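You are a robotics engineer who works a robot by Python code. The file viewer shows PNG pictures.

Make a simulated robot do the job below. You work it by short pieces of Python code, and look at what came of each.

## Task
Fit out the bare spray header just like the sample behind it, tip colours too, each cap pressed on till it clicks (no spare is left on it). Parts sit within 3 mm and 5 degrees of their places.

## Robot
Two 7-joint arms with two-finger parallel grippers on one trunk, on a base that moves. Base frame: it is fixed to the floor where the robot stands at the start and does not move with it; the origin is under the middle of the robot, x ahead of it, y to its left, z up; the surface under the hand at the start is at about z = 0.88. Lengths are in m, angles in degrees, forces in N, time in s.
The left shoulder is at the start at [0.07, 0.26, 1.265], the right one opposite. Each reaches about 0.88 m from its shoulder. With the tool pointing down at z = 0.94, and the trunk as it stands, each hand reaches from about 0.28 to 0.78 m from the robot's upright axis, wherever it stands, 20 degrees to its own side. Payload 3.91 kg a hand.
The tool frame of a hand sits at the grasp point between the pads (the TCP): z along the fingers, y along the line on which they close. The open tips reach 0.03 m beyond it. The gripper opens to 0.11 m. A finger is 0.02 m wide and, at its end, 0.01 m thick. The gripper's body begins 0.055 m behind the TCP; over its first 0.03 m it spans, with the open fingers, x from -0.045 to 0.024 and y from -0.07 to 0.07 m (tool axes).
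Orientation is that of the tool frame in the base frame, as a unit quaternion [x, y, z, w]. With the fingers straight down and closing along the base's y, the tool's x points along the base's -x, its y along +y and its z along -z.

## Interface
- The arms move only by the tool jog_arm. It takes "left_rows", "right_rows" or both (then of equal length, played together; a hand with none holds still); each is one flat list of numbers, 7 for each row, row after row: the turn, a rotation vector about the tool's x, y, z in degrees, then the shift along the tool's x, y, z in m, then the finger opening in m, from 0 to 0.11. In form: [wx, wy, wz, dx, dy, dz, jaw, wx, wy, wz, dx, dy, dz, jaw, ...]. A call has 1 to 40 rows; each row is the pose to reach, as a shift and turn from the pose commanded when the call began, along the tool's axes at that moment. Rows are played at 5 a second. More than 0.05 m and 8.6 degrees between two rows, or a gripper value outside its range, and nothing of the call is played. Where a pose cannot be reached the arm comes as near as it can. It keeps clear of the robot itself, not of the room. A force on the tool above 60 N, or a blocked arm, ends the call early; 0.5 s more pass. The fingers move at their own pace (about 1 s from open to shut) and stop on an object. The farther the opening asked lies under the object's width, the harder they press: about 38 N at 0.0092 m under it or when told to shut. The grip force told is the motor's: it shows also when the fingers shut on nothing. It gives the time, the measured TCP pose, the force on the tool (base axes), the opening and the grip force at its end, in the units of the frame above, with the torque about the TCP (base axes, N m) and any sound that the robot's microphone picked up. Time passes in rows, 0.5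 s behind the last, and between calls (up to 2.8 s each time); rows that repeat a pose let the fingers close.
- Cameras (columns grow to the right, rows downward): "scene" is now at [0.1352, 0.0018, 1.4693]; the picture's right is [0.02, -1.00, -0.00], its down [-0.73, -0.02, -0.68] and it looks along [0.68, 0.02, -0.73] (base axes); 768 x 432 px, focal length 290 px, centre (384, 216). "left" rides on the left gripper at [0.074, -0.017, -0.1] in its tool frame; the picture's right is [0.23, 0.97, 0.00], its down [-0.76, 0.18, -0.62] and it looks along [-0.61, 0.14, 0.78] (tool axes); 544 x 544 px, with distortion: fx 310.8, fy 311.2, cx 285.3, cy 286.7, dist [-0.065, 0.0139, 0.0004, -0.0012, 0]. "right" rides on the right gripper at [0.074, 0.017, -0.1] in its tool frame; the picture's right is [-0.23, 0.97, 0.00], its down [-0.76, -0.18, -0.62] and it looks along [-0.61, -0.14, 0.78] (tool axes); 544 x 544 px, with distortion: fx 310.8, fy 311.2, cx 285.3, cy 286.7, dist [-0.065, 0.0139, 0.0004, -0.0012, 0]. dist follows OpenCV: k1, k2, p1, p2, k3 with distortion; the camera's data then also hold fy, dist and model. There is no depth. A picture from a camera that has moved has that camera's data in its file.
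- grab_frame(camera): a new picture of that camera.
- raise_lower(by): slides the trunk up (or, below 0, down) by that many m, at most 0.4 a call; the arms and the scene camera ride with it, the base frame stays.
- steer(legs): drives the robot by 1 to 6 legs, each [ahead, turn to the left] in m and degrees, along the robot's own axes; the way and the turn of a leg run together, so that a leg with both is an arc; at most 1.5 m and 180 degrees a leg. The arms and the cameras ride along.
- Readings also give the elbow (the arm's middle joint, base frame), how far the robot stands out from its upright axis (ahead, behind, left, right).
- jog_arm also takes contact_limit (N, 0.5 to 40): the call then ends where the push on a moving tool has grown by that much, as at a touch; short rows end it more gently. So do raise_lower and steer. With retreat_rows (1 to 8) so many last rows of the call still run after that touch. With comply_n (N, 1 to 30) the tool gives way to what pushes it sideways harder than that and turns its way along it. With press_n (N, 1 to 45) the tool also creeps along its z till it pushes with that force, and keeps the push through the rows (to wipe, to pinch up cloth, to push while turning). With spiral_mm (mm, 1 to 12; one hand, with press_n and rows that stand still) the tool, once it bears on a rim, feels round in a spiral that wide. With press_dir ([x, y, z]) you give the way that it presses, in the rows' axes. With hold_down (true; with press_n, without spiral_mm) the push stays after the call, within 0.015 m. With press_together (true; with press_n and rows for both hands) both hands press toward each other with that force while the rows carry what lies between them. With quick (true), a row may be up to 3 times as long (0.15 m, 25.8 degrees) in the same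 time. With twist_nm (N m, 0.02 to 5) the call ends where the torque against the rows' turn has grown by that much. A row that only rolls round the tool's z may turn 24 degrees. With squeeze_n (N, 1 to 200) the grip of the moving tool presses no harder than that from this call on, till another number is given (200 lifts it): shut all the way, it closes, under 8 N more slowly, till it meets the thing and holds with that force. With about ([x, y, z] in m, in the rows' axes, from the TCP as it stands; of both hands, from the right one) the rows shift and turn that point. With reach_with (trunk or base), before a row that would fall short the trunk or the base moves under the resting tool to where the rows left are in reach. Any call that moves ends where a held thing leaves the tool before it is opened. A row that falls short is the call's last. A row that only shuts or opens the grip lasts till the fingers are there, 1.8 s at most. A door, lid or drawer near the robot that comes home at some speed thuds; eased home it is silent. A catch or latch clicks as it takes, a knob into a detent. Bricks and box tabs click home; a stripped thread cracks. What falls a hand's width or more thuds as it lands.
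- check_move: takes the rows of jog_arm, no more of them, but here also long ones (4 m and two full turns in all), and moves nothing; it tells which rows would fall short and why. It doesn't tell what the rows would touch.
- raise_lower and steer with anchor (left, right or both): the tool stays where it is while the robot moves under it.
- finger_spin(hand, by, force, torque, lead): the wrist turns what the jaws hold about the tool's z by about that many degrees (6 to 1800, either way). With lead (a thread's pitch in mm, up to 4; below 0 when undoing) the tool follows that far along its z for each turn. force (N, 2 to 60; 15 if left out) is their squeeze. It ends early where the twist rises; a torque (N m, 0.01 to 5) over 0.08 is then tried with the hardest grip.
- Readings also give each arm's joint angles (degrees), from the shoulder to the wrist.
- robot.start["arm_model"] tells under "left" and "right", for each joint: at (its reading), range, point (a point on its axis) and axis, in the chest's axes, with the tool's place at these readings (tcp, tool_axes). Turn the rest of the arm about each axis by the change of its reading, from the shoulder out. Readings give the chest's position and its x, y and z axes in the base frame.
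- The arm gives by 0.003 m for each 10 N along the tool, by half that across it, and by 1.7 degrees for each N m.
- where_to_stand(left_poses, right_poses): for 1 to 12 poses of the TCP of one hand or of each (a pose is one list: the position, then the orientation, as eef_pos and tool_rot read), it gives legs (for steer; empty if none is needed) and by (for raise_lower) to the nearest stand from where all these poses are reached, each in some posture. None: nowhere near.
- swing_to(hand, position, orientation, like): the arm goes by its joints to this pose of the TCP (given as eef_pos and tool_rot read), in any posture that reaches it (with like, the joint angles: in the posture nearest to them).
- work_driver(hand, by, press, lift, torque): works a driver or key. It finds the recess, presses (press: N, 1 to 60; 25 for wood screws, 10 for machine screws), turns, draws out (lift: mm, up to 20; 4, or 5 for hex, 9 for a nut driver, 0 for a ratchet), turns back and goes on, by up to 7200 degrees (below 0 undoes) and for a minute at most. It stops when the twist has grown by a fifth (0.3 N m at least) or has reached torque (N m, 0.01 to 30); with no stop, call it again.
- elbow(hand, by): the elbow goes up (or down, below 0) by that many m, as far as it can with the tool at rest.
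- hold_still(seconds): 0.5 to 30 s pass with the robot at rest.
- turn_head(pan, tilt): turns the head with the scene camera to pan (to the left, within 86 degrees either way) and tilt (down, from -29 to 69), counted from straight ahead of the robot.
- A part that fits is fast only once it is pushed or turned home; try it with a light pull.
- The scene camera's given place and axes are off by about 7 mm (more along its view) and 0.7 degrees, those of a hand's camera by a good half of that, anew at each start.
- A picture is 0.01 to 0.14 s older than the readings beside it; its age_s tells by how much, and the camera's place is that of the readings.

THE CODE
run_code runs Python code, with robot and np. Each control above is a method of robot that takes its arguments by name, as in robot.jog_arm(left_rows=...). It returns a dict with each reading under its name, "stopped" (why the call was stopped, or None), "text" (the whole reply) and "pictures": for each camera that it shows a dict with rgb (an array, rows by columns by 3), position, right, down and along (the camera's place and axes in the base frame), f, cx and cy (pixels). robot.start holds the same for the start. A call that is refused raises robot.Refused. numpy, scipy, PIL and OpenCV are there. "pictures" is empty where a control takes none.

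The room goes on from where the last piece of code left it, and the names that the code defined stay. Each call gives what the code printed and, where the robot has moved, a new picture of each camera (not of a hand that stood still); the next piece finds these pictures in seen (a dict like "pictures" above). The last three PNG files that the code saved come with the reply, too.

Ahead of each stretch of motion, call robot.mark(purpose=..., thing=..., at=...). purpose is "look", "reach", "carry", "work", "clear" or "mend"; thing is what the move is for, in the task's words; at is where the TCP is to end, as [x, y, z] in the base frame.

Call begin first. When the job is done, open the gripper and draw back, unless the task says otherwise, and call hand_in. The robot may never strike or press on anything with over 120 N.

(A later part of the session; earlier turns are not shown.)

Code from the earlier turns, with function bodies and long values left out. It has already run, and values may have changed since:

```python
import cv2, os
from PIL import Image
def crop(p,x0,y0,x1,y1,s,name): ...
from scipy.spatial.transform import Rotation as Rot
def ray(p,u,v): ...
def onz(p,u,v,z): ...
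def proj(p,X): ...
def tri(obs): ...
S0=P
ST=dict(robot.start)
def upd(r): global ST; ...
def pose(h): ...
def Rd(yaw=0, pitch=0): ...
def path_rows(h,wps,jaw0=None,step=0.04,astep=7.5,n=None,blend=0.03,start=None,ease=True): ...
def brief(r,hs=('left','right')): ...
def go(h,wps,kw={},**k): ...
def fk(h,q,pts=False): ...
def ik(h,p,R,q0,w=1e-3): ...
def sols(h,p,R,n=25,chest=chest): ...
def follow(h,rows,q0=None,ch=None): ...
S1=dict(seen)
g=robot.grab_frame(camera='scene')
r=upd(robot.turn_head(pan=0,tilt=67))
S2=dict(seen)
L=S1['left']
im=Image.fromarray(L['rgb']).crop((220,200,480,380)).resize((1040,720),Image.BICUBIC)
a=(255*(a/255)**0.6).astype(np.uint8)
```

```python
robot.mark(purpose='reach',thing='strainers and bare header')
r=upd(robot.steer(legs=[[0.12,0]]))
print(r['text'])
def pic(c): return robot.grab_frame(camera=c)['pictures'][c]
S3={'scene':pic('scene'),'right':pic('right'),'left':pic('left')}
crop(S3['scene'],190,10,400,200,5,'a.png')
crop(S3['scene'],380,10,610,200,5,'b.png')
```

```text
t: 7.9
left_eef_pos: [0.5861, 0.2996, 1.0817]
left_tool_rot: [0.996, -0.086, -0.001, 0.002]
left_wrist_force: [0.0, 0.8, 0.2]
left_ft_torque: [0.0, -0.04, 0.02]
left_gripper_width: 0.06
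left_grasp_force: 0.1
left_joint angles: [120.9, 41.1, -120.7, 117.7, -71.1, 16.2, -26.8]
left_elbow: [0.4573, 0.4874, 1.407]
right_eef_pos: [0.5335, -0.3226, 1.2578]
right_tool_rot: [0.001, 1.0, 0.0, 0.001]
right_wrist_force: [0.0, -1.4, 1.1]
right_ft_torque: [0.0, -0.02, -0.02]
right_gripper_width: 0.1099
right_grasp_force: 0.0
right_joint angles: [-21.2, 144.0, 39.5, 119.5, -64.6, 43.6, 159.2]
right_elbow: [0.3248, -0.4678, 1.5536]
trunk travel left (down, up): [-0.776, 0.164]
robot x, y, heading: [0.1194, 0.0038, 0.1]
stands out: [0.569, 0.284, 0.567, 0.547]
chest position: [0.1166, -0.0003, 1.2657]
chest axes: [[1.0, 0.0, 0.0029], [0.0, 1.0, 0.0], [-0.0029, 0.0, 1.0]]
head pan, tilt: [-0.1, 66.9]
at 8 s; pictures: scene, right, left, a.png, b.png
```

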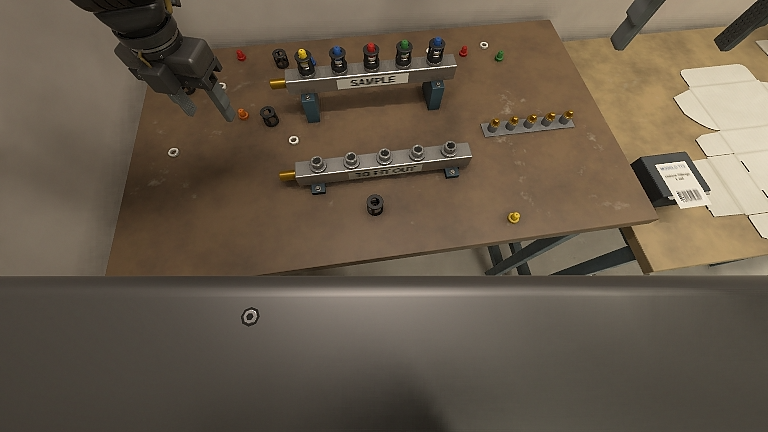

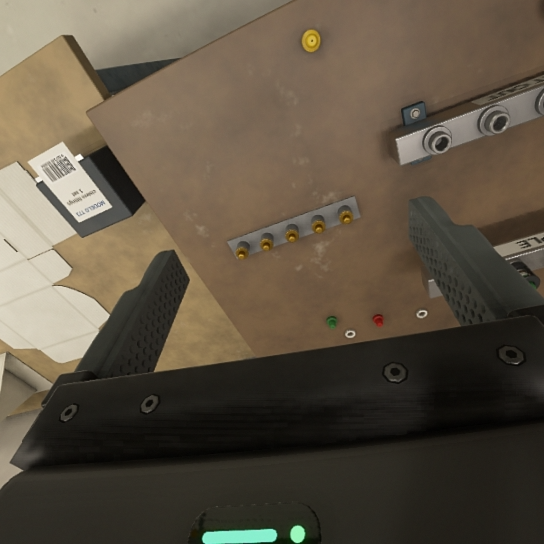

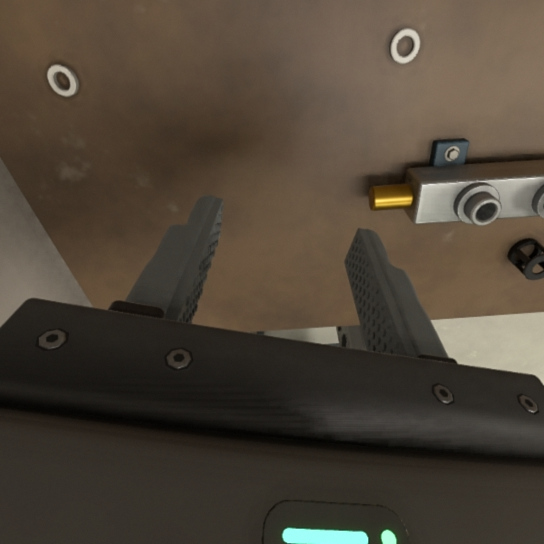

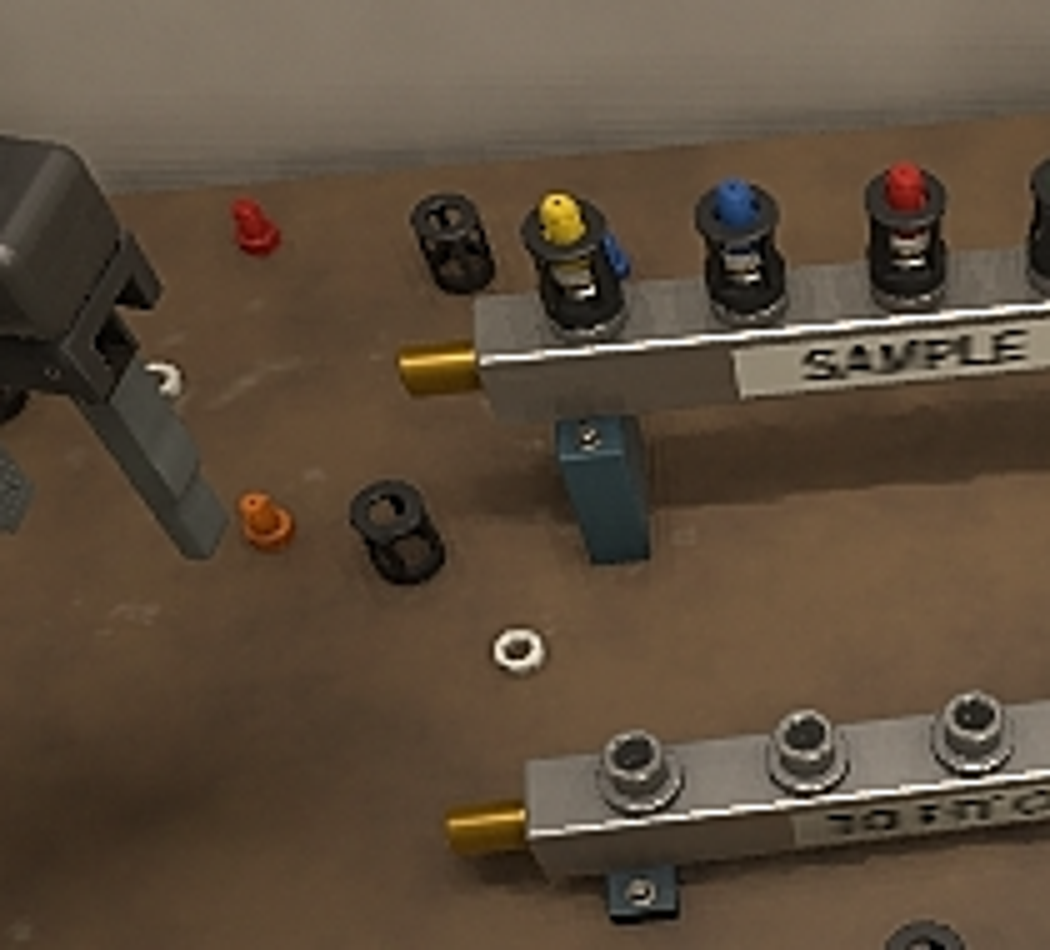

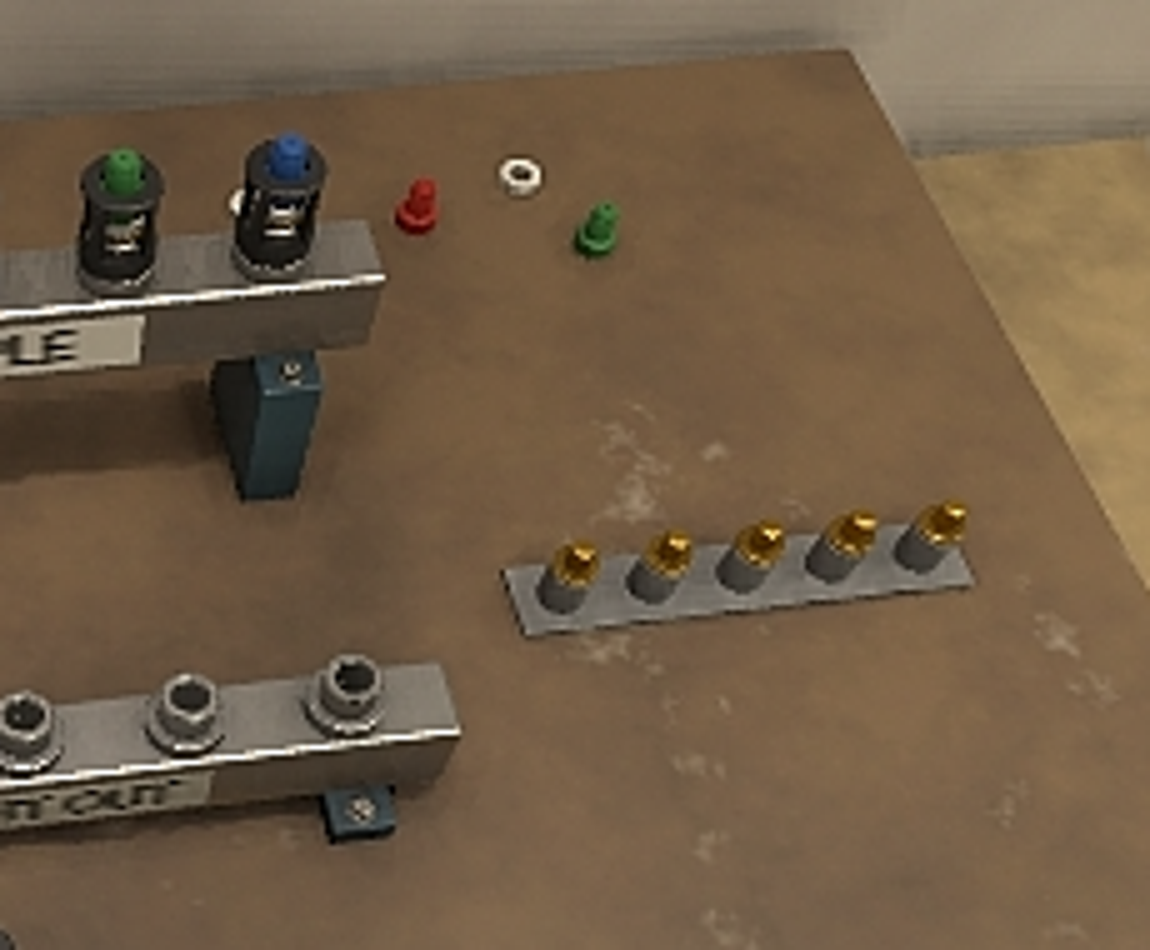

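```python
S3=dict(seen)
def grid(p,x0,y0,x1,y1,s,name,pts=None,gam=1.0,step=10,circles=None):
    im=np.array(Image.fromarray(p['rgb']).crop((x0,y0,x1,y1)).resize((int((x1-x0)*s),int((y1-y0)*s)),Image.BICUBIC))
    if gam!=1: im=(255*(im/255.)**gam).astype(np.uint8)
    im=np.ascontiguousarray(im)
    for x in range((x0//step+1)*step,x1,step):
        X=int((x-x0+.5)*s); cv2.line(im,(X,0),(X,6),(0,255,255),1); cv2.putText(im,str(x),(X-12,18),0,0.38,(0,255,255),1)
    for y in range((y0//step+1)*step,y1,step):
        Y=int((y-y0+.5)*s); cv2.line(im,(0,Y),(6,Y),(0,255,255),1); cv2.putText(im,str(y),(8,Y+4),0,0.38,(0,255,255),1)
    if pts is not None:
        for u,v in proj(p,pts): cv2.drawMarker(im,(int((u-x0+.5)*s),int((v-y0+.5)*s)),(255,0,255),cv2.MARKER_CROSS,10,1)
    for c in (circles or []):
        C,rad=c[0],c[1]; col=c[2] if len(c)>2 else (0,255,0)
        t=np.linspace(0,2*np.pi,49)[:-1]
        uv=proj(p,np.array(C)+rad*np.c_[np.cos(t),np.sin(t),0*t])
        for u,v in uv: cv2.circle(im,(int(round((u-x0+.5)*s)),int(round((v-y0+.5)*s))),1,col,-1)
    if name: Image.fromarray(im).save(name)
    return im
def c2p(X,Y,x0,y0,s): return (X/s+x0-.5,Y/s+y0-.5)
sc3=S3['scene']
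grid(S3['right'],390,80,544,200,7,'a.png')
grid(S3['right'],215,180,375,280,7,'b.png')
grid(S3['left'],370,120,544,290,6,'c.png')
for n,a,b in [('y',(570,140,230,125,6),(558,203,190,10,5)),('b5',(310,100,380,125,6),(290,140,380,10,5))]:
    print(n,tri([(S1['scene'],*c2p(*a)),(sc3,*c2p(*b))]))
```

```text
y (array([0.7485, 0.1627, 1.0524]), [array([0.7, 0.4]), array([-0.9, -0.5])])
b5 (array([ 0.7394, -0.0982,  1.0827]), [array([ 0.4, -0.2]), array([-0.6,  0.3])])
at 8 s; pictures: a.png, b.png, c.png
```

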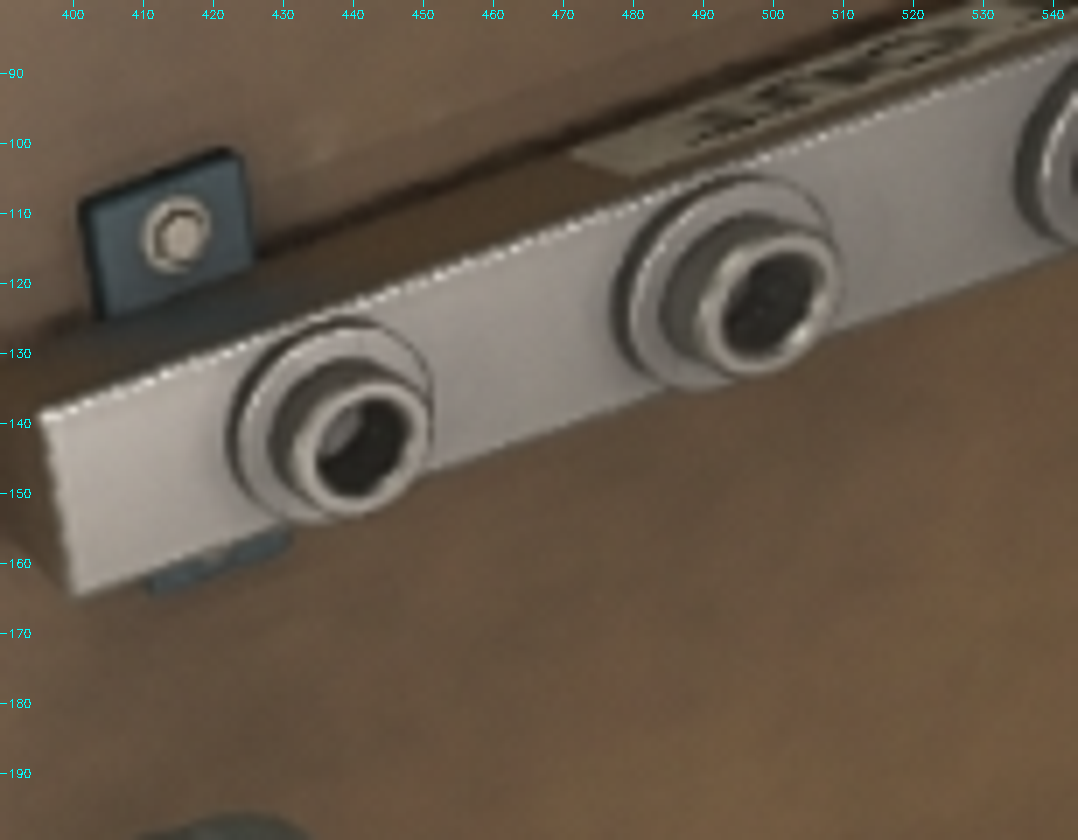

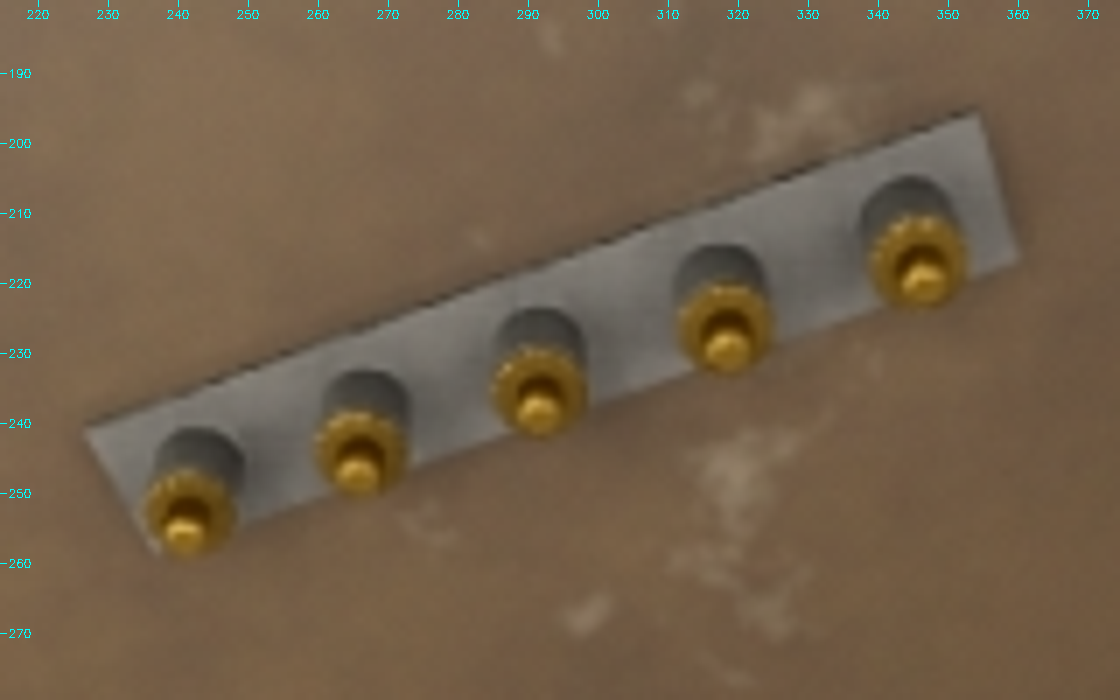

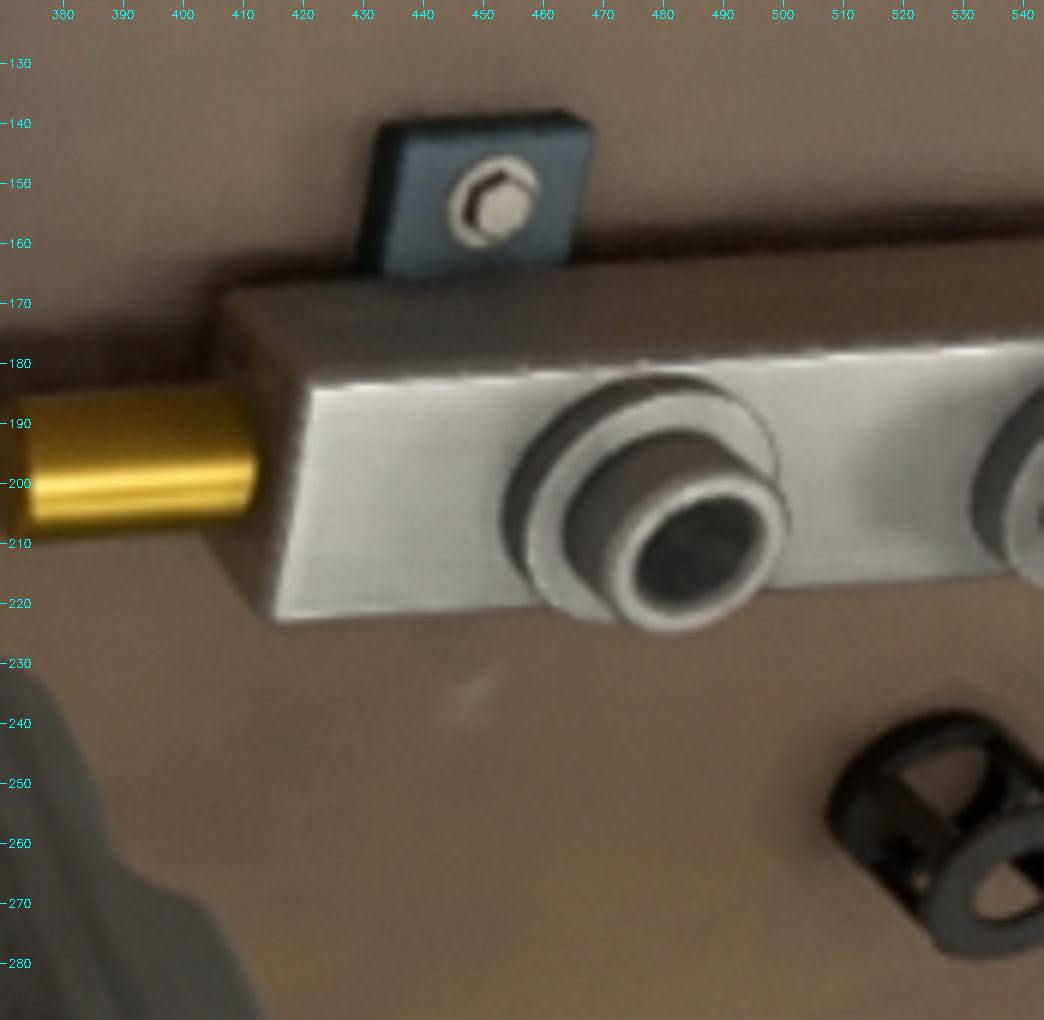

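```python
r3=S3['right'];l3=S3['left'];r0_=S0['right'];l0=S0['left']
print('p4',tri([(r3,*c2p(765,303,390,80,7)),(r0_,*c2p(1022,400,230,110,4))]))
print('p4',tri([(r3,*c2p(765,303,390,80,7)),(r0_,*c2p(1022,400,230,110,4)),(sc3,*c2p(189,697,380,10,5))]))
print('p5',tri([(r3,*c2p(361,447,390,80,7)),(sc3,*c2p(354,678,380,10,5))]))
print('p1',tri([(l3,*c2p(695,553,370,120,6)),(l0,*c2p(692,497,120,170,4))]))
print('p1',tri([(l3,*c2p(695,553,370,120,6)),(l0,*c2p(692,497,120,170,4)),(sc3,*c2p(633,753,190,10,5))]))
for a,b,c in zip([(922,278),(728,348),(539,412),(359,473),(184,534)],[(498,673),(398,702),(304,733),(211,758),(122,785)],[(582,549),(676,539),(769,528),(862,518),(952,508)]):
    print('s',tri([(r3,*c2p(*a,215,180,7)),(r0_,*c2p(*b,230,110,4))]),tri([(r3,*c2p(*a,215,180,7)),(sc3,*c2p(*c,380,10,5))])[0])
print('w4',tri([(l3,405,46),(sc3,*c2p(519,650,190,10,5))]))
print('w1',tri([(l3,62,80),(sc3,173,152)]))
print('w3',tri([(r3,350,334),(sc3,*c2p(520,176,380,10,5))]))
print('rack corner',tri([(r3,*c2p(979,112,215,180,7)),(r0_,*c2p(527,587,230,110,4))]))
for tgt,R in [([0.70,-0.06,1.12],Rd(25,40))]:
    rows=path_rows('right',[(tgt,R,0.11)],astep=8)
    follow('right',rows[::3])
    print(robot.check_move(right_rows=[float(x) for x in rows.ravel()])['text'])
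```

```text
p4 (array([ 0.5895, -0.0653,  0.9477]), [array([0.2, 0. ]), array([-0.2, -0. ])])
p4 (array([ 0.5872, -0.0684,  0.9529]), [array([ 0.2, -0.5]), array([-0.4,  0.5]), array([-0.1,  0. ])])
p5 (array([ 0.5983, -0.1373,  0.9514]), [array([-0.2, -0.2]), array([-0.1, -0.2])])
p1 (array([0.5585, 0.1334, 0.9412]), [array([-6.7,  2.2]), array([-3.4,  2. ])])
p1 (array([0.5606, 0.1355, 0.9448]), [array([-6. ,  1.6]), array([-2.2,  5.2]), array([1.1, 2.2])])
s (array([ 0.6965, -0.2614,  0.9143]), [array([ 0.6, -0.1]), array([-0.5,  0.1])]) [ 0.6988 -0.2615  0.9122]
s (array([ 0.7068, -0.3071,  0.9092]), [array([ 0.3, -0. ]), array([-0.2,  0. ])]) [ 0.7069 -0.3072  0.9104]
s (array([ 0.7094, -0.3522,  0.916 ]), [array([ 0.4, -0.1]), array([-0.3,  0.1])]) [ 0.7145 -0.3533  0.9089]
s (array([ 0.7186, -0.3984,  0.9109]), [array([ 0.3, -0.1]), array([-0.2,  0.1])]) [ 0.7212 -0.3991  0.9082]
s (array([ 0.725 , -0.4443,  0.9115]), [array([ 0.3, -0.1]), array([-0.2,  0.1])]) [ 0.7306 -0.4465  0.9044]
w4 (array([0.6667, 0.2129, 0.8842]), [array([-2.6,  2.1]), array([ 0.7, -0.6])])
w1 (array([0.6312, 0.4894, 0.8818]), [array([-1.7,  0.6]), array([0.7, 0.1])])
w3 (array([ 0.9954, -0.2819,  0.8821]), [array([-0.1, -0.3]), array([-0. , -0.2])])
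rack corner (array([ 0.6732, -0.2412,  0.8859]), [array([ 0.6, -0.1]), array([-0.6,  0.1])])
[-23. 144.  41. 120. -62.  41. 161.] 0.0 [ 0.3312 -0.4642  1.5517]
[-40. 146.  59. 123. -62.  20. 168.] 0.0006 [ 0.4076 -0.45    1.5094]
[-65. 146.  83. 121. -69.  -4. 161.] 0.1091 [ 0.4875 -0.4465  1.4032]
[-65. 146.  61. 119. -27. -17. 139.] 0.4073 [ 0.4904 -0.4494  1.3925]
right hand would fall short: row 6, 7, 8, 9, 10, 11 (row 6: joint 1, 2, 5 at its end (1 is at the shoulder); short by 0.009 m and 1.0 degrees; another posture of the arm reaches the last pose; with reach_with the robot looks for a place from which the rows are in reach)
at 8 s; pictures: scene
```

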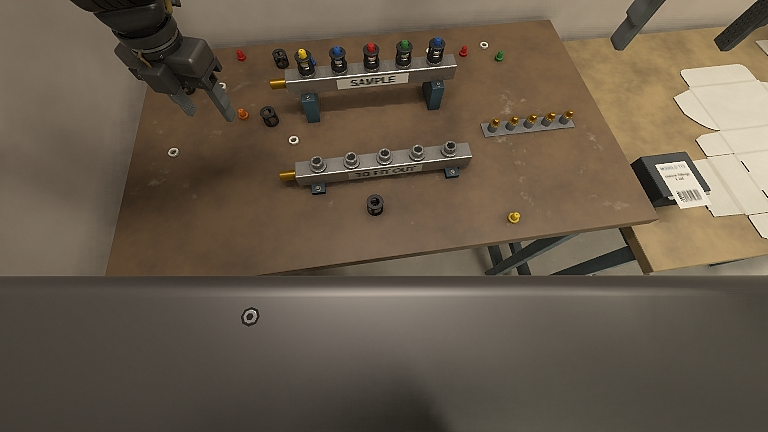

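```python
print(onz(sc3,*c2p(268,498,380,10,5),0.882),onz(sc3,*c2p(620,562,190,10,5),0.882),onz(sc3,*c2p(360,840,380,10,5),0.882),onz(sc3,*c2p(644,920,190,10,5),0.882))
for z in [1.02,1.03,1.04,1.05]: print(z,onz(sc3,*c2p(558,203,190,10,5),z),onz(sc3,*c2p(290,140,380,10,5),z))
for a in [(633,753,190,10,5),(804,734,190,10,5),(974,715,190,10,5),(189,697,380,10,5),(354,678,380,10,5)]: print(onz(sc3,*c2p(*a),0.95))
CAM={}
for h in ('left','right'):
    p=S0[h];pp=np.array(robot.start[h+'_eef_pos']);R=Rot.from_quat(robot.start[h+'_tool_rot'])
    CAM[h]=(R.inv().apply(p['position']-pp),R.inv().apply(np.array([p['right'],p['down'],p['along']])))
    print(CAM[h])
def vcam(h,p,R):
    d={k:S0[h][k] for k in ('f','fy','cx','cy','dist')}
    d['position']=np.array(p)+R.apply(CAM[h][0]); d['right'],d['down'],d['along']=R.apply(CAM[h][1]); return d
ch=np.array(ST['chest position'])
tgt,R=[0.68,-0.05,1.13],Rd(25,42)
ss=sols('right',tgt,R,25,ch)
for q,e in ss: print(np.round(q),e)
samp=np.array([[0.77+0.0098*i,0.165-0.068*i,1.015] for i in range(5)])
vc=vcam('right',tgt,R);print(vc['position'],proj(vc,samp))
```

```text
[ 0.7597 -0.1236  0.882 ] [0.7195 0.1721 0.882 ] [ 0.5619 -0.1514  0.882 ] [0.522  0.1429 0.882 ]
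1.02 [0.7901 0.1741 1.02  ] [ 0.8291 -0.1164  1.02  ]
1.03 [0.7769 0.17   1.03  ] [ 0.8149 -0.1137  1.03  ]
1.04 [0.7636 0.1659 1.04  ] [ 0.8008 -0.1109  1.04  ]
1.05 [0.7504 0.1618 1.05  ] [ 0.7866 -0.1082  1.05  ]
[0.5623 0.1368 0.95  ]
[0.5714 0.0681 0.95  ]
[ 0.5806 -0.0011  0.95  ]
[ 0.5895 -0.069   0.95  ]
[ 0.5989 -0.1378  0.95  ]
(array([ 0.0751, -0.017 , -0.0991]), array([[ 0.2251,  0.9744, -0.0008],
       [-0.7638,  0.176 , -0.621 ],
       [-0.6049,  0.1403,  0.7838]]))
(array([ 0.0734,  0.0188, -0.1022]), array([[-0.2273,  0.9739, -0.0025],
       [-0.7609, -0.1791, -0.6237],
       [-0.6079, -0.1397,  0.7817]]))
[ 96.  19. -81. 115. -83. -30. 158.] [ 0.5514 -0.356   1.3085]
[ 96.  19. -81. 115. -83. -30. 158.] [ 0.5514 -0.356   1.3085]
[ 96.  19. -81. 115. -83. -30. 158.] [ 0.5514 -0.356   1.3085]
[ 96.  19. -81. 115. -83. -30. 158.] [ 0.5514 -0.356   1.3085]
[ 97.  19. -82. 115. -82. -29. 158.] [ 0.5505 -0.3567  1.3137]
[105.  20. -94. 116. -71. -27. 160.] [ 0.542  -0.3577  1.3566]
[ 0.5606 -0.0849  1.1568] [[451.6599 164.2753]
 [387.1641 167.8516]
 [315.8708 172.4596]
 [238.1593 178.3333]
 [155.1505 185.5796]]
at 8 s; pictures: none, as the robot has not moved
```

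```python
qa=np.array(ST['right_joint angles']);qb=ss[-1][0]
for t in np.linspace(0,1,11):
    p,Rm,pts,_=fk('right',qa+(qb-qa)*t,True)
    print(round(t,1),p+ch,Rm[:,2],'elbow',pts[3]+ch)
```

```text
0.0 [ 0.5339 -0.3231  1.2566] [ 0.0013 -0.0013 -1.    ] elbow [ 0.3236 -0.4668  1.5534]
0.1 [ 0.5313 -0.4132  1.2628] [ 0.1803  0.0784 -0.9805] elbow [ 0.253  -0.5345  1.5199]
0.2 [ 0.5223 -0.4773  1.2367] [ 0.3145  0.1575 -0.9361] elbow [ 0.2034 -0.5876  1.4575]
0.3 [ 0.5247 -0.5034  1.1869] [ 0.4021  0.2456 -0.8821] elbow [ 0.1852 -0.6229  1.3784]
0.4 [ 0.5465 -0.4871  1.1316] [ 0.4453  0.3415 -0.8277] elbow [ 0.2027 -0.6383  1.2983]
0.5 [ 0.5833 -0.4325  1.0889] [ 0.4492  0.4323 -0.7819] elbow [ 0.2523 -0.6328  1.2333]
0.6 [ 0.6228 -0.351   1.0687] [ 0.426   0.4977 -0.7555] elbow [ 0.324  -0.6073  1.196 ]
0.7 [ 0.6531 -0.2582  1.07  ] [ 0.4002  0.5183 -0.7558] elbow [ 0.4031 -0.5636  1.1933]
0.8 [ 0.6691 -0.1699  1.0848] [ 0.4059  0.4834 -0.7756] elbow [ 0.474  -0.5048  1.2247]
0.9 [ 0.6751 -0.0984  1.1053] [ 0.4725  0.3978 -0.7865] elbow [ 0.5232 -0.4348  1.2831]
1.0 [ 0.68 -0.05  1.13] [ 0.6064  0.2828 -0.7431] elbow [ 0.542  -0.3577  1.3566]
at 8 s; pictures: none, as the robot has not moved
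```

```python
robot.mark(purpose='look',thing='sample header',at=tgt)
r=upd(robot.swing_to(hand='right',position=tgt,orientation=[float(x) for x in R.as_quat()],like=[float(x) for x in qb]))
brief(r);print(ST['right_joint angles'])
r4=pic('right')
im=Image.fromarray(r4['rgb']).rotate(180).crop((30,280,440,460)).resize((1640,720),Image.BICUBIC); im.save('a.png')
```

```text
Traceback (most recent call last):
  File "code15", line 3, in <module>
    r=upd(robot.swing_to(hand='right',position=tgt,orientation=[float(x) for x in R.as_quat()],like=[float(x) for x in qb]))
          ~~~~~~~~~~~~~~^^^^^^^^^^^^^^^^^^^^^^^^^^^^^^^^^^^^^^^^^^^^^^^^^^^^^^^^^^^^^^^^^^^^^^^^^^^^^^^^^^^^^^^^^^^^^^^^^^^
Refused: it found no way there; nothing moved
at 8 s; pictures: scene
```

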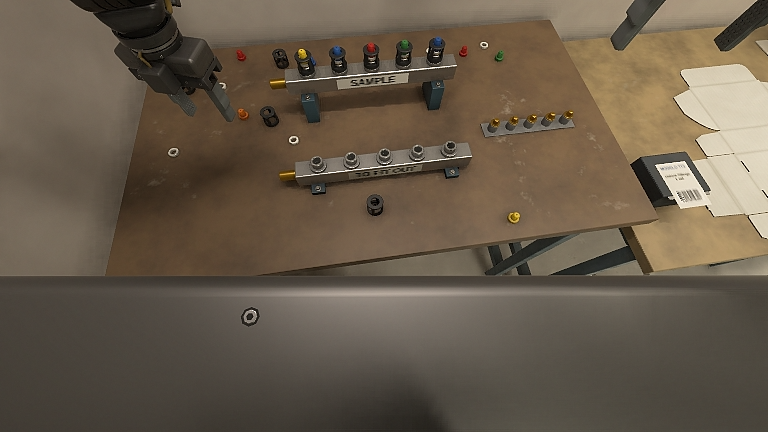

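```python
def swing_eval(h,qb):
    qa=np.array(ST[h+'_joint angles']);pts=np.array([fk(h,qa+(qb-qa)*t)[0] for t in np.linspace(0,1,21)])
    a,b=pts[0],pts[-1];d=b-a;s=np.clip((pts-a)@d/(d@d),0,1)
    return np.linalg.norm(pts-a-np.outer(s,d),axis=1).max(),min(a[2],b[2])-pts[:,2].min()
for tgt,R in [([0.68,-0.05,1.11],Rd(25,42)),([0.68,-0.10,1.11],Rd(30,42)),([0.68,-0.13,1.10],Rd(40,42)),([0.68,-0.13,1.10],Rd(40,35))]:
    print(tgt,proj(vcam('right',tgt,R),samp).round().tolist())
    for q0 in [[96,19,-81,115,-83,-30,158],[110,20,-100,116,-65,-27,160],[125,20,-125,116,-45,-22,160],[140,20,-150,116,-20,-20,160]]:
        q,e=ik('right',np.array(tgt)-ch,R,np.array(q0,float))
        print('  ',q.round(),round(e,4),np.round(swing_eval('right',q),3))
```

```text
[0.68, -0.05, 1.11] [[457.0, 183.0], [392.0, 187.0], [320.0, 193.0], [241.0, 200.0], [157.0, 208.0]]
   [ 93.  19. -81. 115. -82. -32. 157.] 0.0 [0.228 0.07 ]
   [ 107.   19. -101.  116.  -65.  -28.  160.] 0.0 [0.209 0.052]
   [ 118.   15. -118.  117.  -49.  -25.  164.] 0.0 [0.193 0.036]
   [ 128.    8. -133.  118.  -33.  -23.  168.] 0.0 [0.179 0.023]
[0.68, -0.1, 1.11] [[470.0, 194.0], [416.0, 196.0], [355.0, 198.0], [284.0, 201.0], [205.0, 206.0]]
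   [ 87.  29. -72. 119. -82. -30. 143.] 0.0 [0.223 0.058]
   [103.  30. -97. 120. -61. -26. 146.] 0.0 [0.205 0.041]
   [ 121.   24. -125.  121.  -38.  -23.  151.] 0.0 [0.186 0.026]
   [ 130.   15. -142.  121.  -22.  -22.  154.] 0.0 [0.175 0.022]
[0.68, -0.13, 1.1] [[443.0, 222.0], [401.0, 221.0], [350.0, 219.0], [289.0, 218.0], [215.0, 218.0]]
   [ 77.  35. -60. 118. -80. -25. 122.] 0.0 [0.217 0.04 ]
   [ 98.  39. -94. 119. -55. -20. 126.] 0.0 [0.202 0.025]
   [ 118.   33. -125.  120.  -31.  -17.  130.] 0.0 [0.187 0.015]
   [ 129.   23. -146.  120.  -12.  -16.  134.] 0.0 [0.175 0.018]
[0.68, -0.13, 1.1] [[447.0, 249.0], [405.0, 246.0], [354.0, 243.0], [293.0, 240.0], [221.0, 237.0]]
   [ 84.  33. -67. 114. -82. -18. 125.] 0.0 [0.217 0.04 ]
   [102.  35. -96. 115. -60. -13. 129.] 0.0 [0.201 0.027]
   [ 120.   30. -125.  117.  -37.  -10.  134.] 0.0 [0.185 0.016]
   [ 131.   20. -146.  117.  -16.   -8.  139.] 0.0 [0.172 0.021]
at 8 s; pictures: none, as the robot has not moved
```

```python
tgt,R=[0.68,-0.06,1.11],Rd(28,42)
qb,e=ik('right',np.array(tgt)-ch,R,np.array([120,17,-122,117,-45,-25,160.]));print(qb,swing_eval('right',qb))
robot.mark(purpose='look',thing='sample header',at=tgt)
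r=upd(robot.swing_to(hand='right',position=tgt,orientation=[float(x) for x in R.as_quat()],like=[float(x) for x in qb]))
brief(r);print(ST['right_joint angles'])
r4=pic('right')
im=Image.fromarray(r4['rgb']).rotate(180).crop((30,260,440,440)).resize((1640,720),Image.BICUBIC); im.save('a.png')
```

```text
[ 119.1293   17.1639 -120.5365  118.139   -43.8659  -24.3951  158.3185] (np.float64(0.189112567224063), np.float64(0.030749556007056145))
Traceback (most recent call last):
  File "code17", line 5, in <module>
    r=upd(robot.swing_to(hand='right',position=tgt,orientation=[float(x) for x in R.as_quat()],like=[float(x) for x in qb]))
          ~~~~~~~~~~~~~~^^^^^^^^^^^^^^^^^^^^^^^^^^^^^^^^^^^^^^^^^^^^^^^^^^^^^^^^^^^^^^^^^^^^^^^^^^^^^^^^^^^^^^^^^^^^^^^^^^^
Refused: it found no way there; nothing moved
at 8 s; pictures: scene
```

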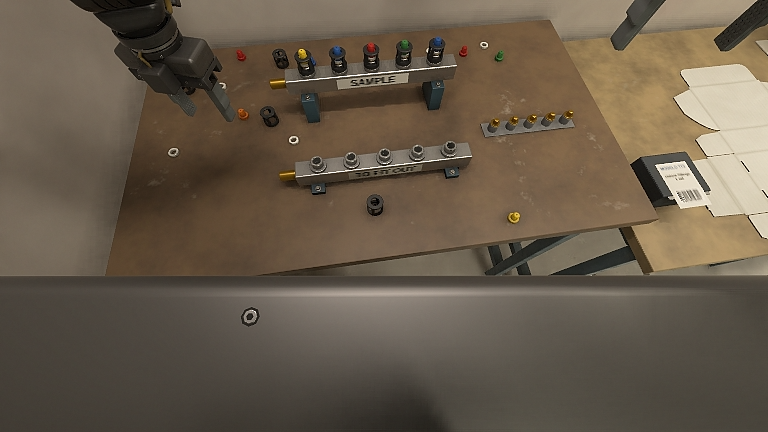

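```python
def swing_eval(h,qb):
    qa=np.array(ST[h+'_joint angles']);ts=np.linspace(0,1,21);F=[fk(h,qa+(qb-qa)*t) for t in ts];pts=np.array([f[0] for f in F])
    a,b=pts[0],pts[-1];d=b-a;s=np.clip((pts-a)@d/(d@d),0,1)
    return np.round([np.linalg.norm(pts-a-np.outer(s,d),axis=1).max(),np.linalg.norm(pts-a-np.outer(ts,d),axis=1).max(),min(a[2],b[2])-pts[:,2].min()],3)
for tgt,R in [([0.68,-0.06,1.11],Rd(28,42)),([0.68,-0.13,1.10],Rd(40,42)),([0.68,-0.18,1.11],Rd(45,42)),([0.70,-0.22,1.11],Rd(55,42)),([0.66,-0.25,1.12],Rd(50,42))]:
    print(tgt,proj(vcam('right',tgt,R),samp).round().tolist())
    for q0 in [[110,20,-100,116,-65,-27,160],[125,20,-125,116,-45,-22,160],[140,20,-150,116,-20,-20,160],[0,110,20,116,-60,-20,130],[-40,130,20,116,-20,-20,130]]:
        q,e=ik('right',np.array(tgt)-ch,R,np.array(q0,float))
        print('  ',q.round(),round(e,4),swing_eval('right',q))
```

```text
[0.68, -0.06, 1.11] [[452.0, 189.0], [391.0, 192.0], [322.0, 195.0], [245.0, 200.0], [161.0, 206.0]]
   [ 106.   22. -101.  117.  -62.  -27.  154.] 0.0 [0.206 0.278 0.047]
   [ 119.   17. -120.  118.  -45.  -24.  158.] 0.0 [0.19  0.257 0.031]
   [ 128.   10. -136.  119.  -28.  -23.  162.] 0.0 [0.176 0.237 0.02 ]
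   [-65. 146.  58. 121. -22. -20. 134.] 0.413 [0.032 0.038 0.   ]
   [-65. 146.  58. 121. -22. -20. 134.] 0.413 [0.032 0.038 0.   ]
[0.68, -0.13, 1.1] [[443.0, 222.0], [401.0, 221.0], [350.0, 219.0], [289.0, 218.0], [215.0, 218.0]]
   [ 98.  39. -94. 119. -55. -20. 126.] 0.0 [0.202 0.259 0.025]
   [ 118.   33. -125.  120.  -31.  -17.  130.] 0.0 [0.187 0.238 0.015]
   [ 129.   23. -146.  120.  -12.  -16.  134.] 0.0 [0.175 0.217 0.018]
   [-63. 146.  57. 120. -33. -18. 130.] 0.0 [0.025 0.029 0.   ]
   [-64. 146.  58. 120. -34. -18. 130.] 0.0 [0.025 0.029 0.   ]
[0.68, -0.18, 1.11] [[439.0, 226.0], [404.0, 223.0], [363.0, 220.0], [313.0, 217.0], [252.0, 213.0]]
   [ 97.  48. -90. 118. -54. -11. 113.] 0.0 [0.197 0.245 0.019]
   [ 118.   43. -124.  119.  -31.   -9.  118.] 0.0 [0.187 0.229 0.016]
   [ 130.   34. -146.  120.  -13.   -8.  121.] 0.0 [0.177 0.212 0.018]
   [-52. 144.  38. 119. -16.  -8. 121.] 0.0 [0.015 0.023 0.   ]
   [-56. 140.  47. 119. -24.  -8. 119.] 0.0 [0.014 0.022 0.   ]
[0.7, -0.22, 1.11] [[418.0, 238.0], [392.0, 234.0], [361.0, 229.0], [321.0, 223.0], [270.0, 214.0]]
   [ 95.  52. -89. 109. -52.   3.  94.] 0.0 [0.202 0.241 0.014]
   [ 117.   48. -125.  110.  -29.    7.  101.] 0.0 [0.193 0.227 0.016]
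   [ 128.   41. -146.  111.  -11.    8.  106.] 0.0 [0.184 0.213 0.022]
   [-50. 142.  29. 111.  -7.   8. 107.] 0.0 [0.002 0.018 0.   ]
   [-54. 138.  38. 111. -15.   8. 105.] 0.0 [0.004 0.017 0.   ]
[0.66, -0.25, 1.12] [[423.0, 236.0], [397.0, 234.0], [365.0, 231.0], [327.0, 227.0], [280.0, 222.0]]
   [ 97.  60. -87. 119. -54.  -1. 101.] 0.0 [0.194 0.224 0.011]
   [ 119.   57. -120.  120.  -36.    1.  104.] 0.0 [0.193 0.219 0.014]
   [ 133.   49. -146.  120.  -18.    3.  107.] 0.0 [0.184 0.205 0.019]
   [-43. 136.  25. 120. -10.   3. 109.] 0.0 [0.005 0.02  0.   ]
   [-45. 133.  31. 120. -15.   3. 108.] 0.0 [0.005 0.019 0.   ]
at 8 s; pictures: none, as the robot has not moved
```

```python
for tgt,R in [([0.62,-0.20,1.13],Rd(35,35)),([0.60,-0.28,1.15],Rd(30,30)),([0.58,-0.30,1.17],Rd(20,20)),([0.64,-0.15,1.15],Rd(30,35)),([0.68,-0.10,1.13],Rd(33,42))]:
    print(tgt)
    for q0 in [[140,30,-146,116,-20,-20,140],[160,20,-146,116,-10,-20,140],[160,-20,146,116,30,-20,140]]:
        q,e=ik('right',np.array(tgt)-ch,R,np.array(q0,float))
        print('  ',q.round(),round(e,4),swing_eval('right',q))
```

```text
[0.62, -0.2, 1.13]
   [ 139.   33. -146.  131.  -25.  -11.  140.] 0.0 [0.167 0.196 0.02 ]
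   [ 139.   33. -146.  131.  -25.  -11.  140.] 0.0 [0.167 0.196 0.02 ]
   [139. -21. 146. 131.  60. -11. 141.] 0.0 [0.691 0.768 0.183]
[0.6, -0.28, 1.15]
   [ 147.   45. -146.  132.  -38.   -1.  137.] 0.0 [0.179 0.19  0.034]
   [ 147.   45. -146.  132.  -38.   -1.  137.] 0.0 [0.179 0.19  0.034]
   [146.  -9. 145. 132.  49.  -1. 138.] 0.0 [0.693 0.742 0.185]
[0.58, -0.3, 1.17]
   [ 152.   41. -146.  131.  -45.   10.  149.] 0.0 [0.176 0.181 0.045]
   [ 152.   41. -146.  131.  -45.   10.  149.] 0.0 [0.176 0.181 0.045]
   [151. -14. 145. 131.  41.  10. 151.] 0.0 [0.674 0.709 0.173]
[0.64, -0.15, 1.15]
   [ 135.   27. -132.  127.  -36.  -10.  153.] 0.0 [0.166 0.212 0.028]
   [ 142.   20. -146.  127.  -22.  -10.  155.] 0.0 [0.157 0.2   0.025]
   [138. -22. 146. 126.  68. -11. 149.] 0.2094 [0.703 0.795 0.213]
[0.68, -0.1, 1.13]
   [ 129.   21. -134.  121.  -28.  -18.  149.] 0.0 [0.174 0.231 0.025]
   [ 135.   14. -146.  121.  -15.  -18.  151.] 0.0 [0.165 0.219 0.025]
   [128. -22. 146. 116.  78. -19. 147.] 0.3185 [0.727 0.857 0.234]
at 8 s; pictures: none, as the robot has not moved
```

```python
tgt,R=[0.61,-0.23,1.14],Rd(33,33)
qb,e=ik('right',np.array(tgt)-ch,R,np.array([141,36,-145,131,-28,-8,140.]));print(qb,swing_eval('right',qb))
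robot.mark(purpose='look',thing='sample header',at=tgt)
r=upd(robot.swing_to(hand='right',position=tgt,orientation=[float(x) for x in R.as_quat()],like=[float(x) for x in qb]))
brief(r);print(ST['right_joint angles'])
r4=pic('right')
im=Image.fromarray(r4['rgb']).rotate(180).crop((30,200,440,440)).resize((1640,960),Image.BICUBIC); im.save('a.png')
```

```text
[ 142.1778   38.1779 -145.035   132.5377  -30.5333   -7.2872  139.9471] [0.17  0.194 0.024]
Traceback (most recent call last):
  File "code20", line 5, in <module>
    r=upd(robot.swing_to(hand='right',position=tgt,orientation=[float(x) for x in R.as_quat()],like=[float(x) for x in qb]))
          ~~~~~~~~~~~~~~^^^^^^^^^^^^^^^^^^^^^^^^^^^^^^^^^^^^^^^^^^^^^^^^^^^^^^^^^^^^^^^^^^^^^^^^^^^^^^^^^^^^^^^^^^^^^^^^^^^
Refused: it found no way there; nothing moved
at 8 s; pictures: scene
```

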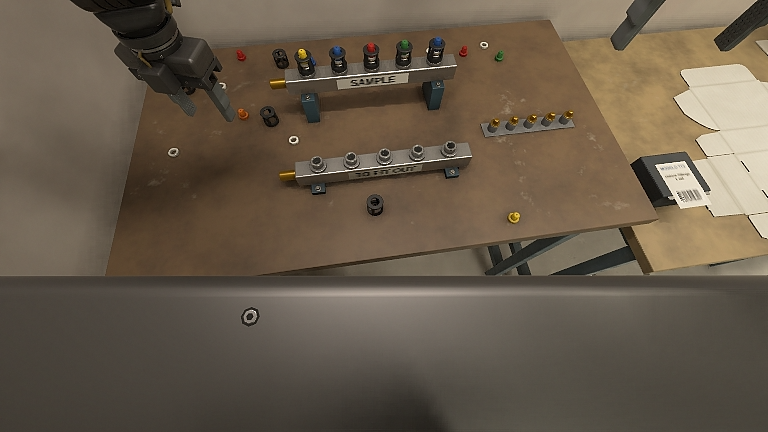

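```python
for tgt,R in [([0.60,-0.42,1.10],Rd(45,35)),([0.60,-0.42,1.10],Rd(45,20)),([0.60,-0.38,1.10],Rd(45,30)),([0.58,-0.46,1.12],Rd(45,30)),([0.64,-0.42,1.10],Rd(60,10))]:
    print(tgt)
    for q0 in [[40,80,-30,118,-55,9,130],[70,70,-60,118,-55,9,130],[100,70,-90,118,-45,9,130],[130,70,-120,118,-35,9,130]]:
        q,e=ik('right',np.array(tgt)-ch,R,np.array(q0,float))
        print('  ',q.round(),round(e,4),swing_eval('right',q))
print(robot.swing_to.__doc__)
```

```text
[0.6, -0.42, 1.1]
   [ 61.  76. -41. 115. -77.   8.  84.] 0.0 [0.162 0.164 0.   ]
   [ 89.  80. -77. 116. -66.  10.  85.] 0.0 [0.185 0.188 0.   ]
   [ 111.   80. -103.  116.  -60.   11.   86.] 0.0 [0.199 0.202 0.003]
   [ 128.   79. -124.  117.  -55.   12.   87.] 0.0 [0.206 0.21  0.009]
[0.6, -0.42, 1.1]
   [ 99.  70. -83. 112. -83.   9.  89.] 0.0 [0.196 0.201 0.009]
   [105.  70. -91. 112. -80.  10.  89.] 0.0 [0.198 0.203 0.012]
   [ 116.   70. -107.  113.  -74.   12.   90.] 0.0 [0.199 0.206 0.016]
   [ 130.   67. -126.  113.  -65.   14.   92.] 0.0 [0.198 0.204 0.023]
[0.6, -0.38, 1.1]
   [ 74.  71. -53. 119. -82.   5.  94.] 0.0 [0.185 0.185 0.001]
   [ 93.  73. -78. 120. -72.   6.  94.] 0.0 [0.196 0.196 0.003]
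   [ 110.   73. -100.  120.  -64.    7.   95.] 0.0 [0.204 0.204 0.007]
   [ 127.   71. -124.  121.  -56.    9.   96.] 0.0 [0.206 0.207 0.012]
[0.58, -0.46, 1.12]
   [ 81.  81. -60. 112. -81.  13.  80.] 0.0 [0.164 0.174 0.   ]
   [101.  82. -84. 112. -76.  14.  81.] 0.0 [0.178 0.191 0.003]
   [ 117.   82. -103.  113.  -72.   15.   81.] 0.0 [0.187 0.201 0.008]
   [ 137.   80. -126.  113.  -66.   17.   82.] 0.0 [0.193 0.21  0.016]
[0.64, -0.42, 1.1]
   [ 113.   57. -106.   97.  -82.   16.   70.] 0.0 [0.212 0.216 0.037]
   [ 112.   57. -105.   97.  -83.   16.   70.] 0.0 [0.212 0.217 0.037]
   [ 116.   57. -112.   97.  -79.   18.   71.] 0.0 [0.209 0.214 0.04 ]
   [ 125.   54. -126.   99.  -70.   21.   73.] 0.0 [0.203 0.207 0.046]
None
at 8 s; pictures: none, as the robot has not moved
```

```python
tgt,R=[0.60,-0.42,1.10],Rd(45,38)
qb,e=ik('right',np.array(tgt)-ch,R,np.array([61,76,-41,115,-75,8,84.]));print(qb,swing_eval('right',qb))
robot.mark(purpose='look',thing='sample header',at=tgt)
r=upd(robot.swing_to(hand='right',position=tgt,orientation=[float(x) for x in R.as_quat()],like=[float(x) for x in qb]))
brief(r);print(ST['right_joint angles'])
```

```text
[ 57.576   78.5284 -40.1256 115.7093 -71.1699   8.3679  82.6902] [0.155 0.156 0.   ]
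left [0.5888 0.2987 1.079 ] ypr [170.1   0.2  -0.2] w 0.06 gf 0.1 F [-0.8, 0.0, 0.4] T [-0.01, 0.0, 0.01]
right [ 0.6013 -0.4207  1.1005] ypr [ 51.8 -25.7  29.2] w 0.1099 gf 0.1 F [0.3, -0.1, 0.0] T [0.03, -0.03, -0.01]
t 11.1 stopped None
[54.7, 78.6, -37.2, 116.0, -71.4, 8.5, 82.5]
at 11 s; pictures: scene, right
```

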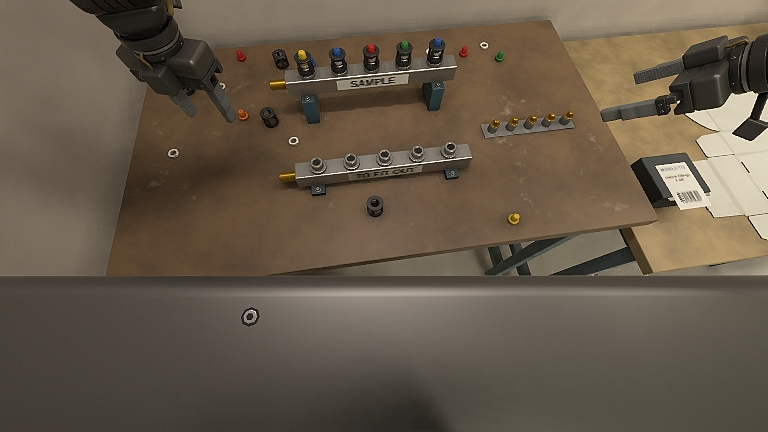

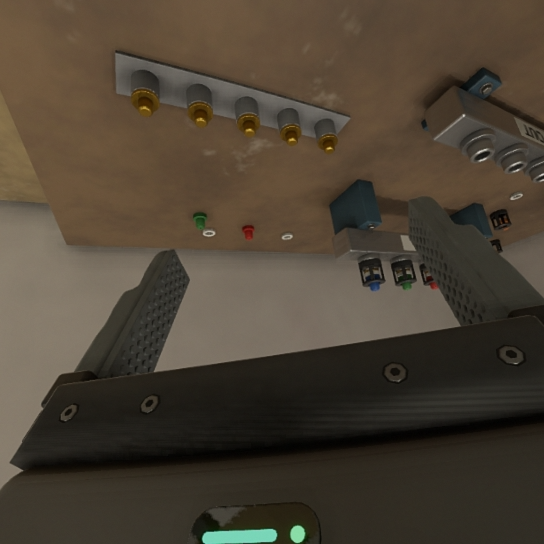

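```python
r4=seen['right']
tgt,R=[0.69,-0.05,1.10],Rd(28,44)
rows=path_rows('right',[(tgt,R,0.11)])
c=robot.check_move(right_rows=[float(x) for x in rows.ravel()])['text'];print(c)
if 'every row' in c:
    robot.mark(purpose='look',thing='sample header',at=tgt)
    r=go('right',[(tgt,R,0.11)]);print(ST['right_joint angles'])
    r5=pic('right')
    im=Image.fromarray(r5['rgb']).rotate(180).crop((30,260,440,440)).resize((1640,720),Image.BICUBIC); im.save('a.png')
```

```text
every row is in reach
right [ 0.6899 -0.0501  1.0975] ypr [ 36.6 -37.9  24.4] w 0.1099 gf 0.0 F [0.0, 0.9, -0.8] T [0.0, 0.0, 0.02]
t 14.0 stopped None
[95.2, 21.9, -88.1, 115.3, -71.2, -33.8, 150.3]
at 14 s; pictures: scene, right, a.png
```

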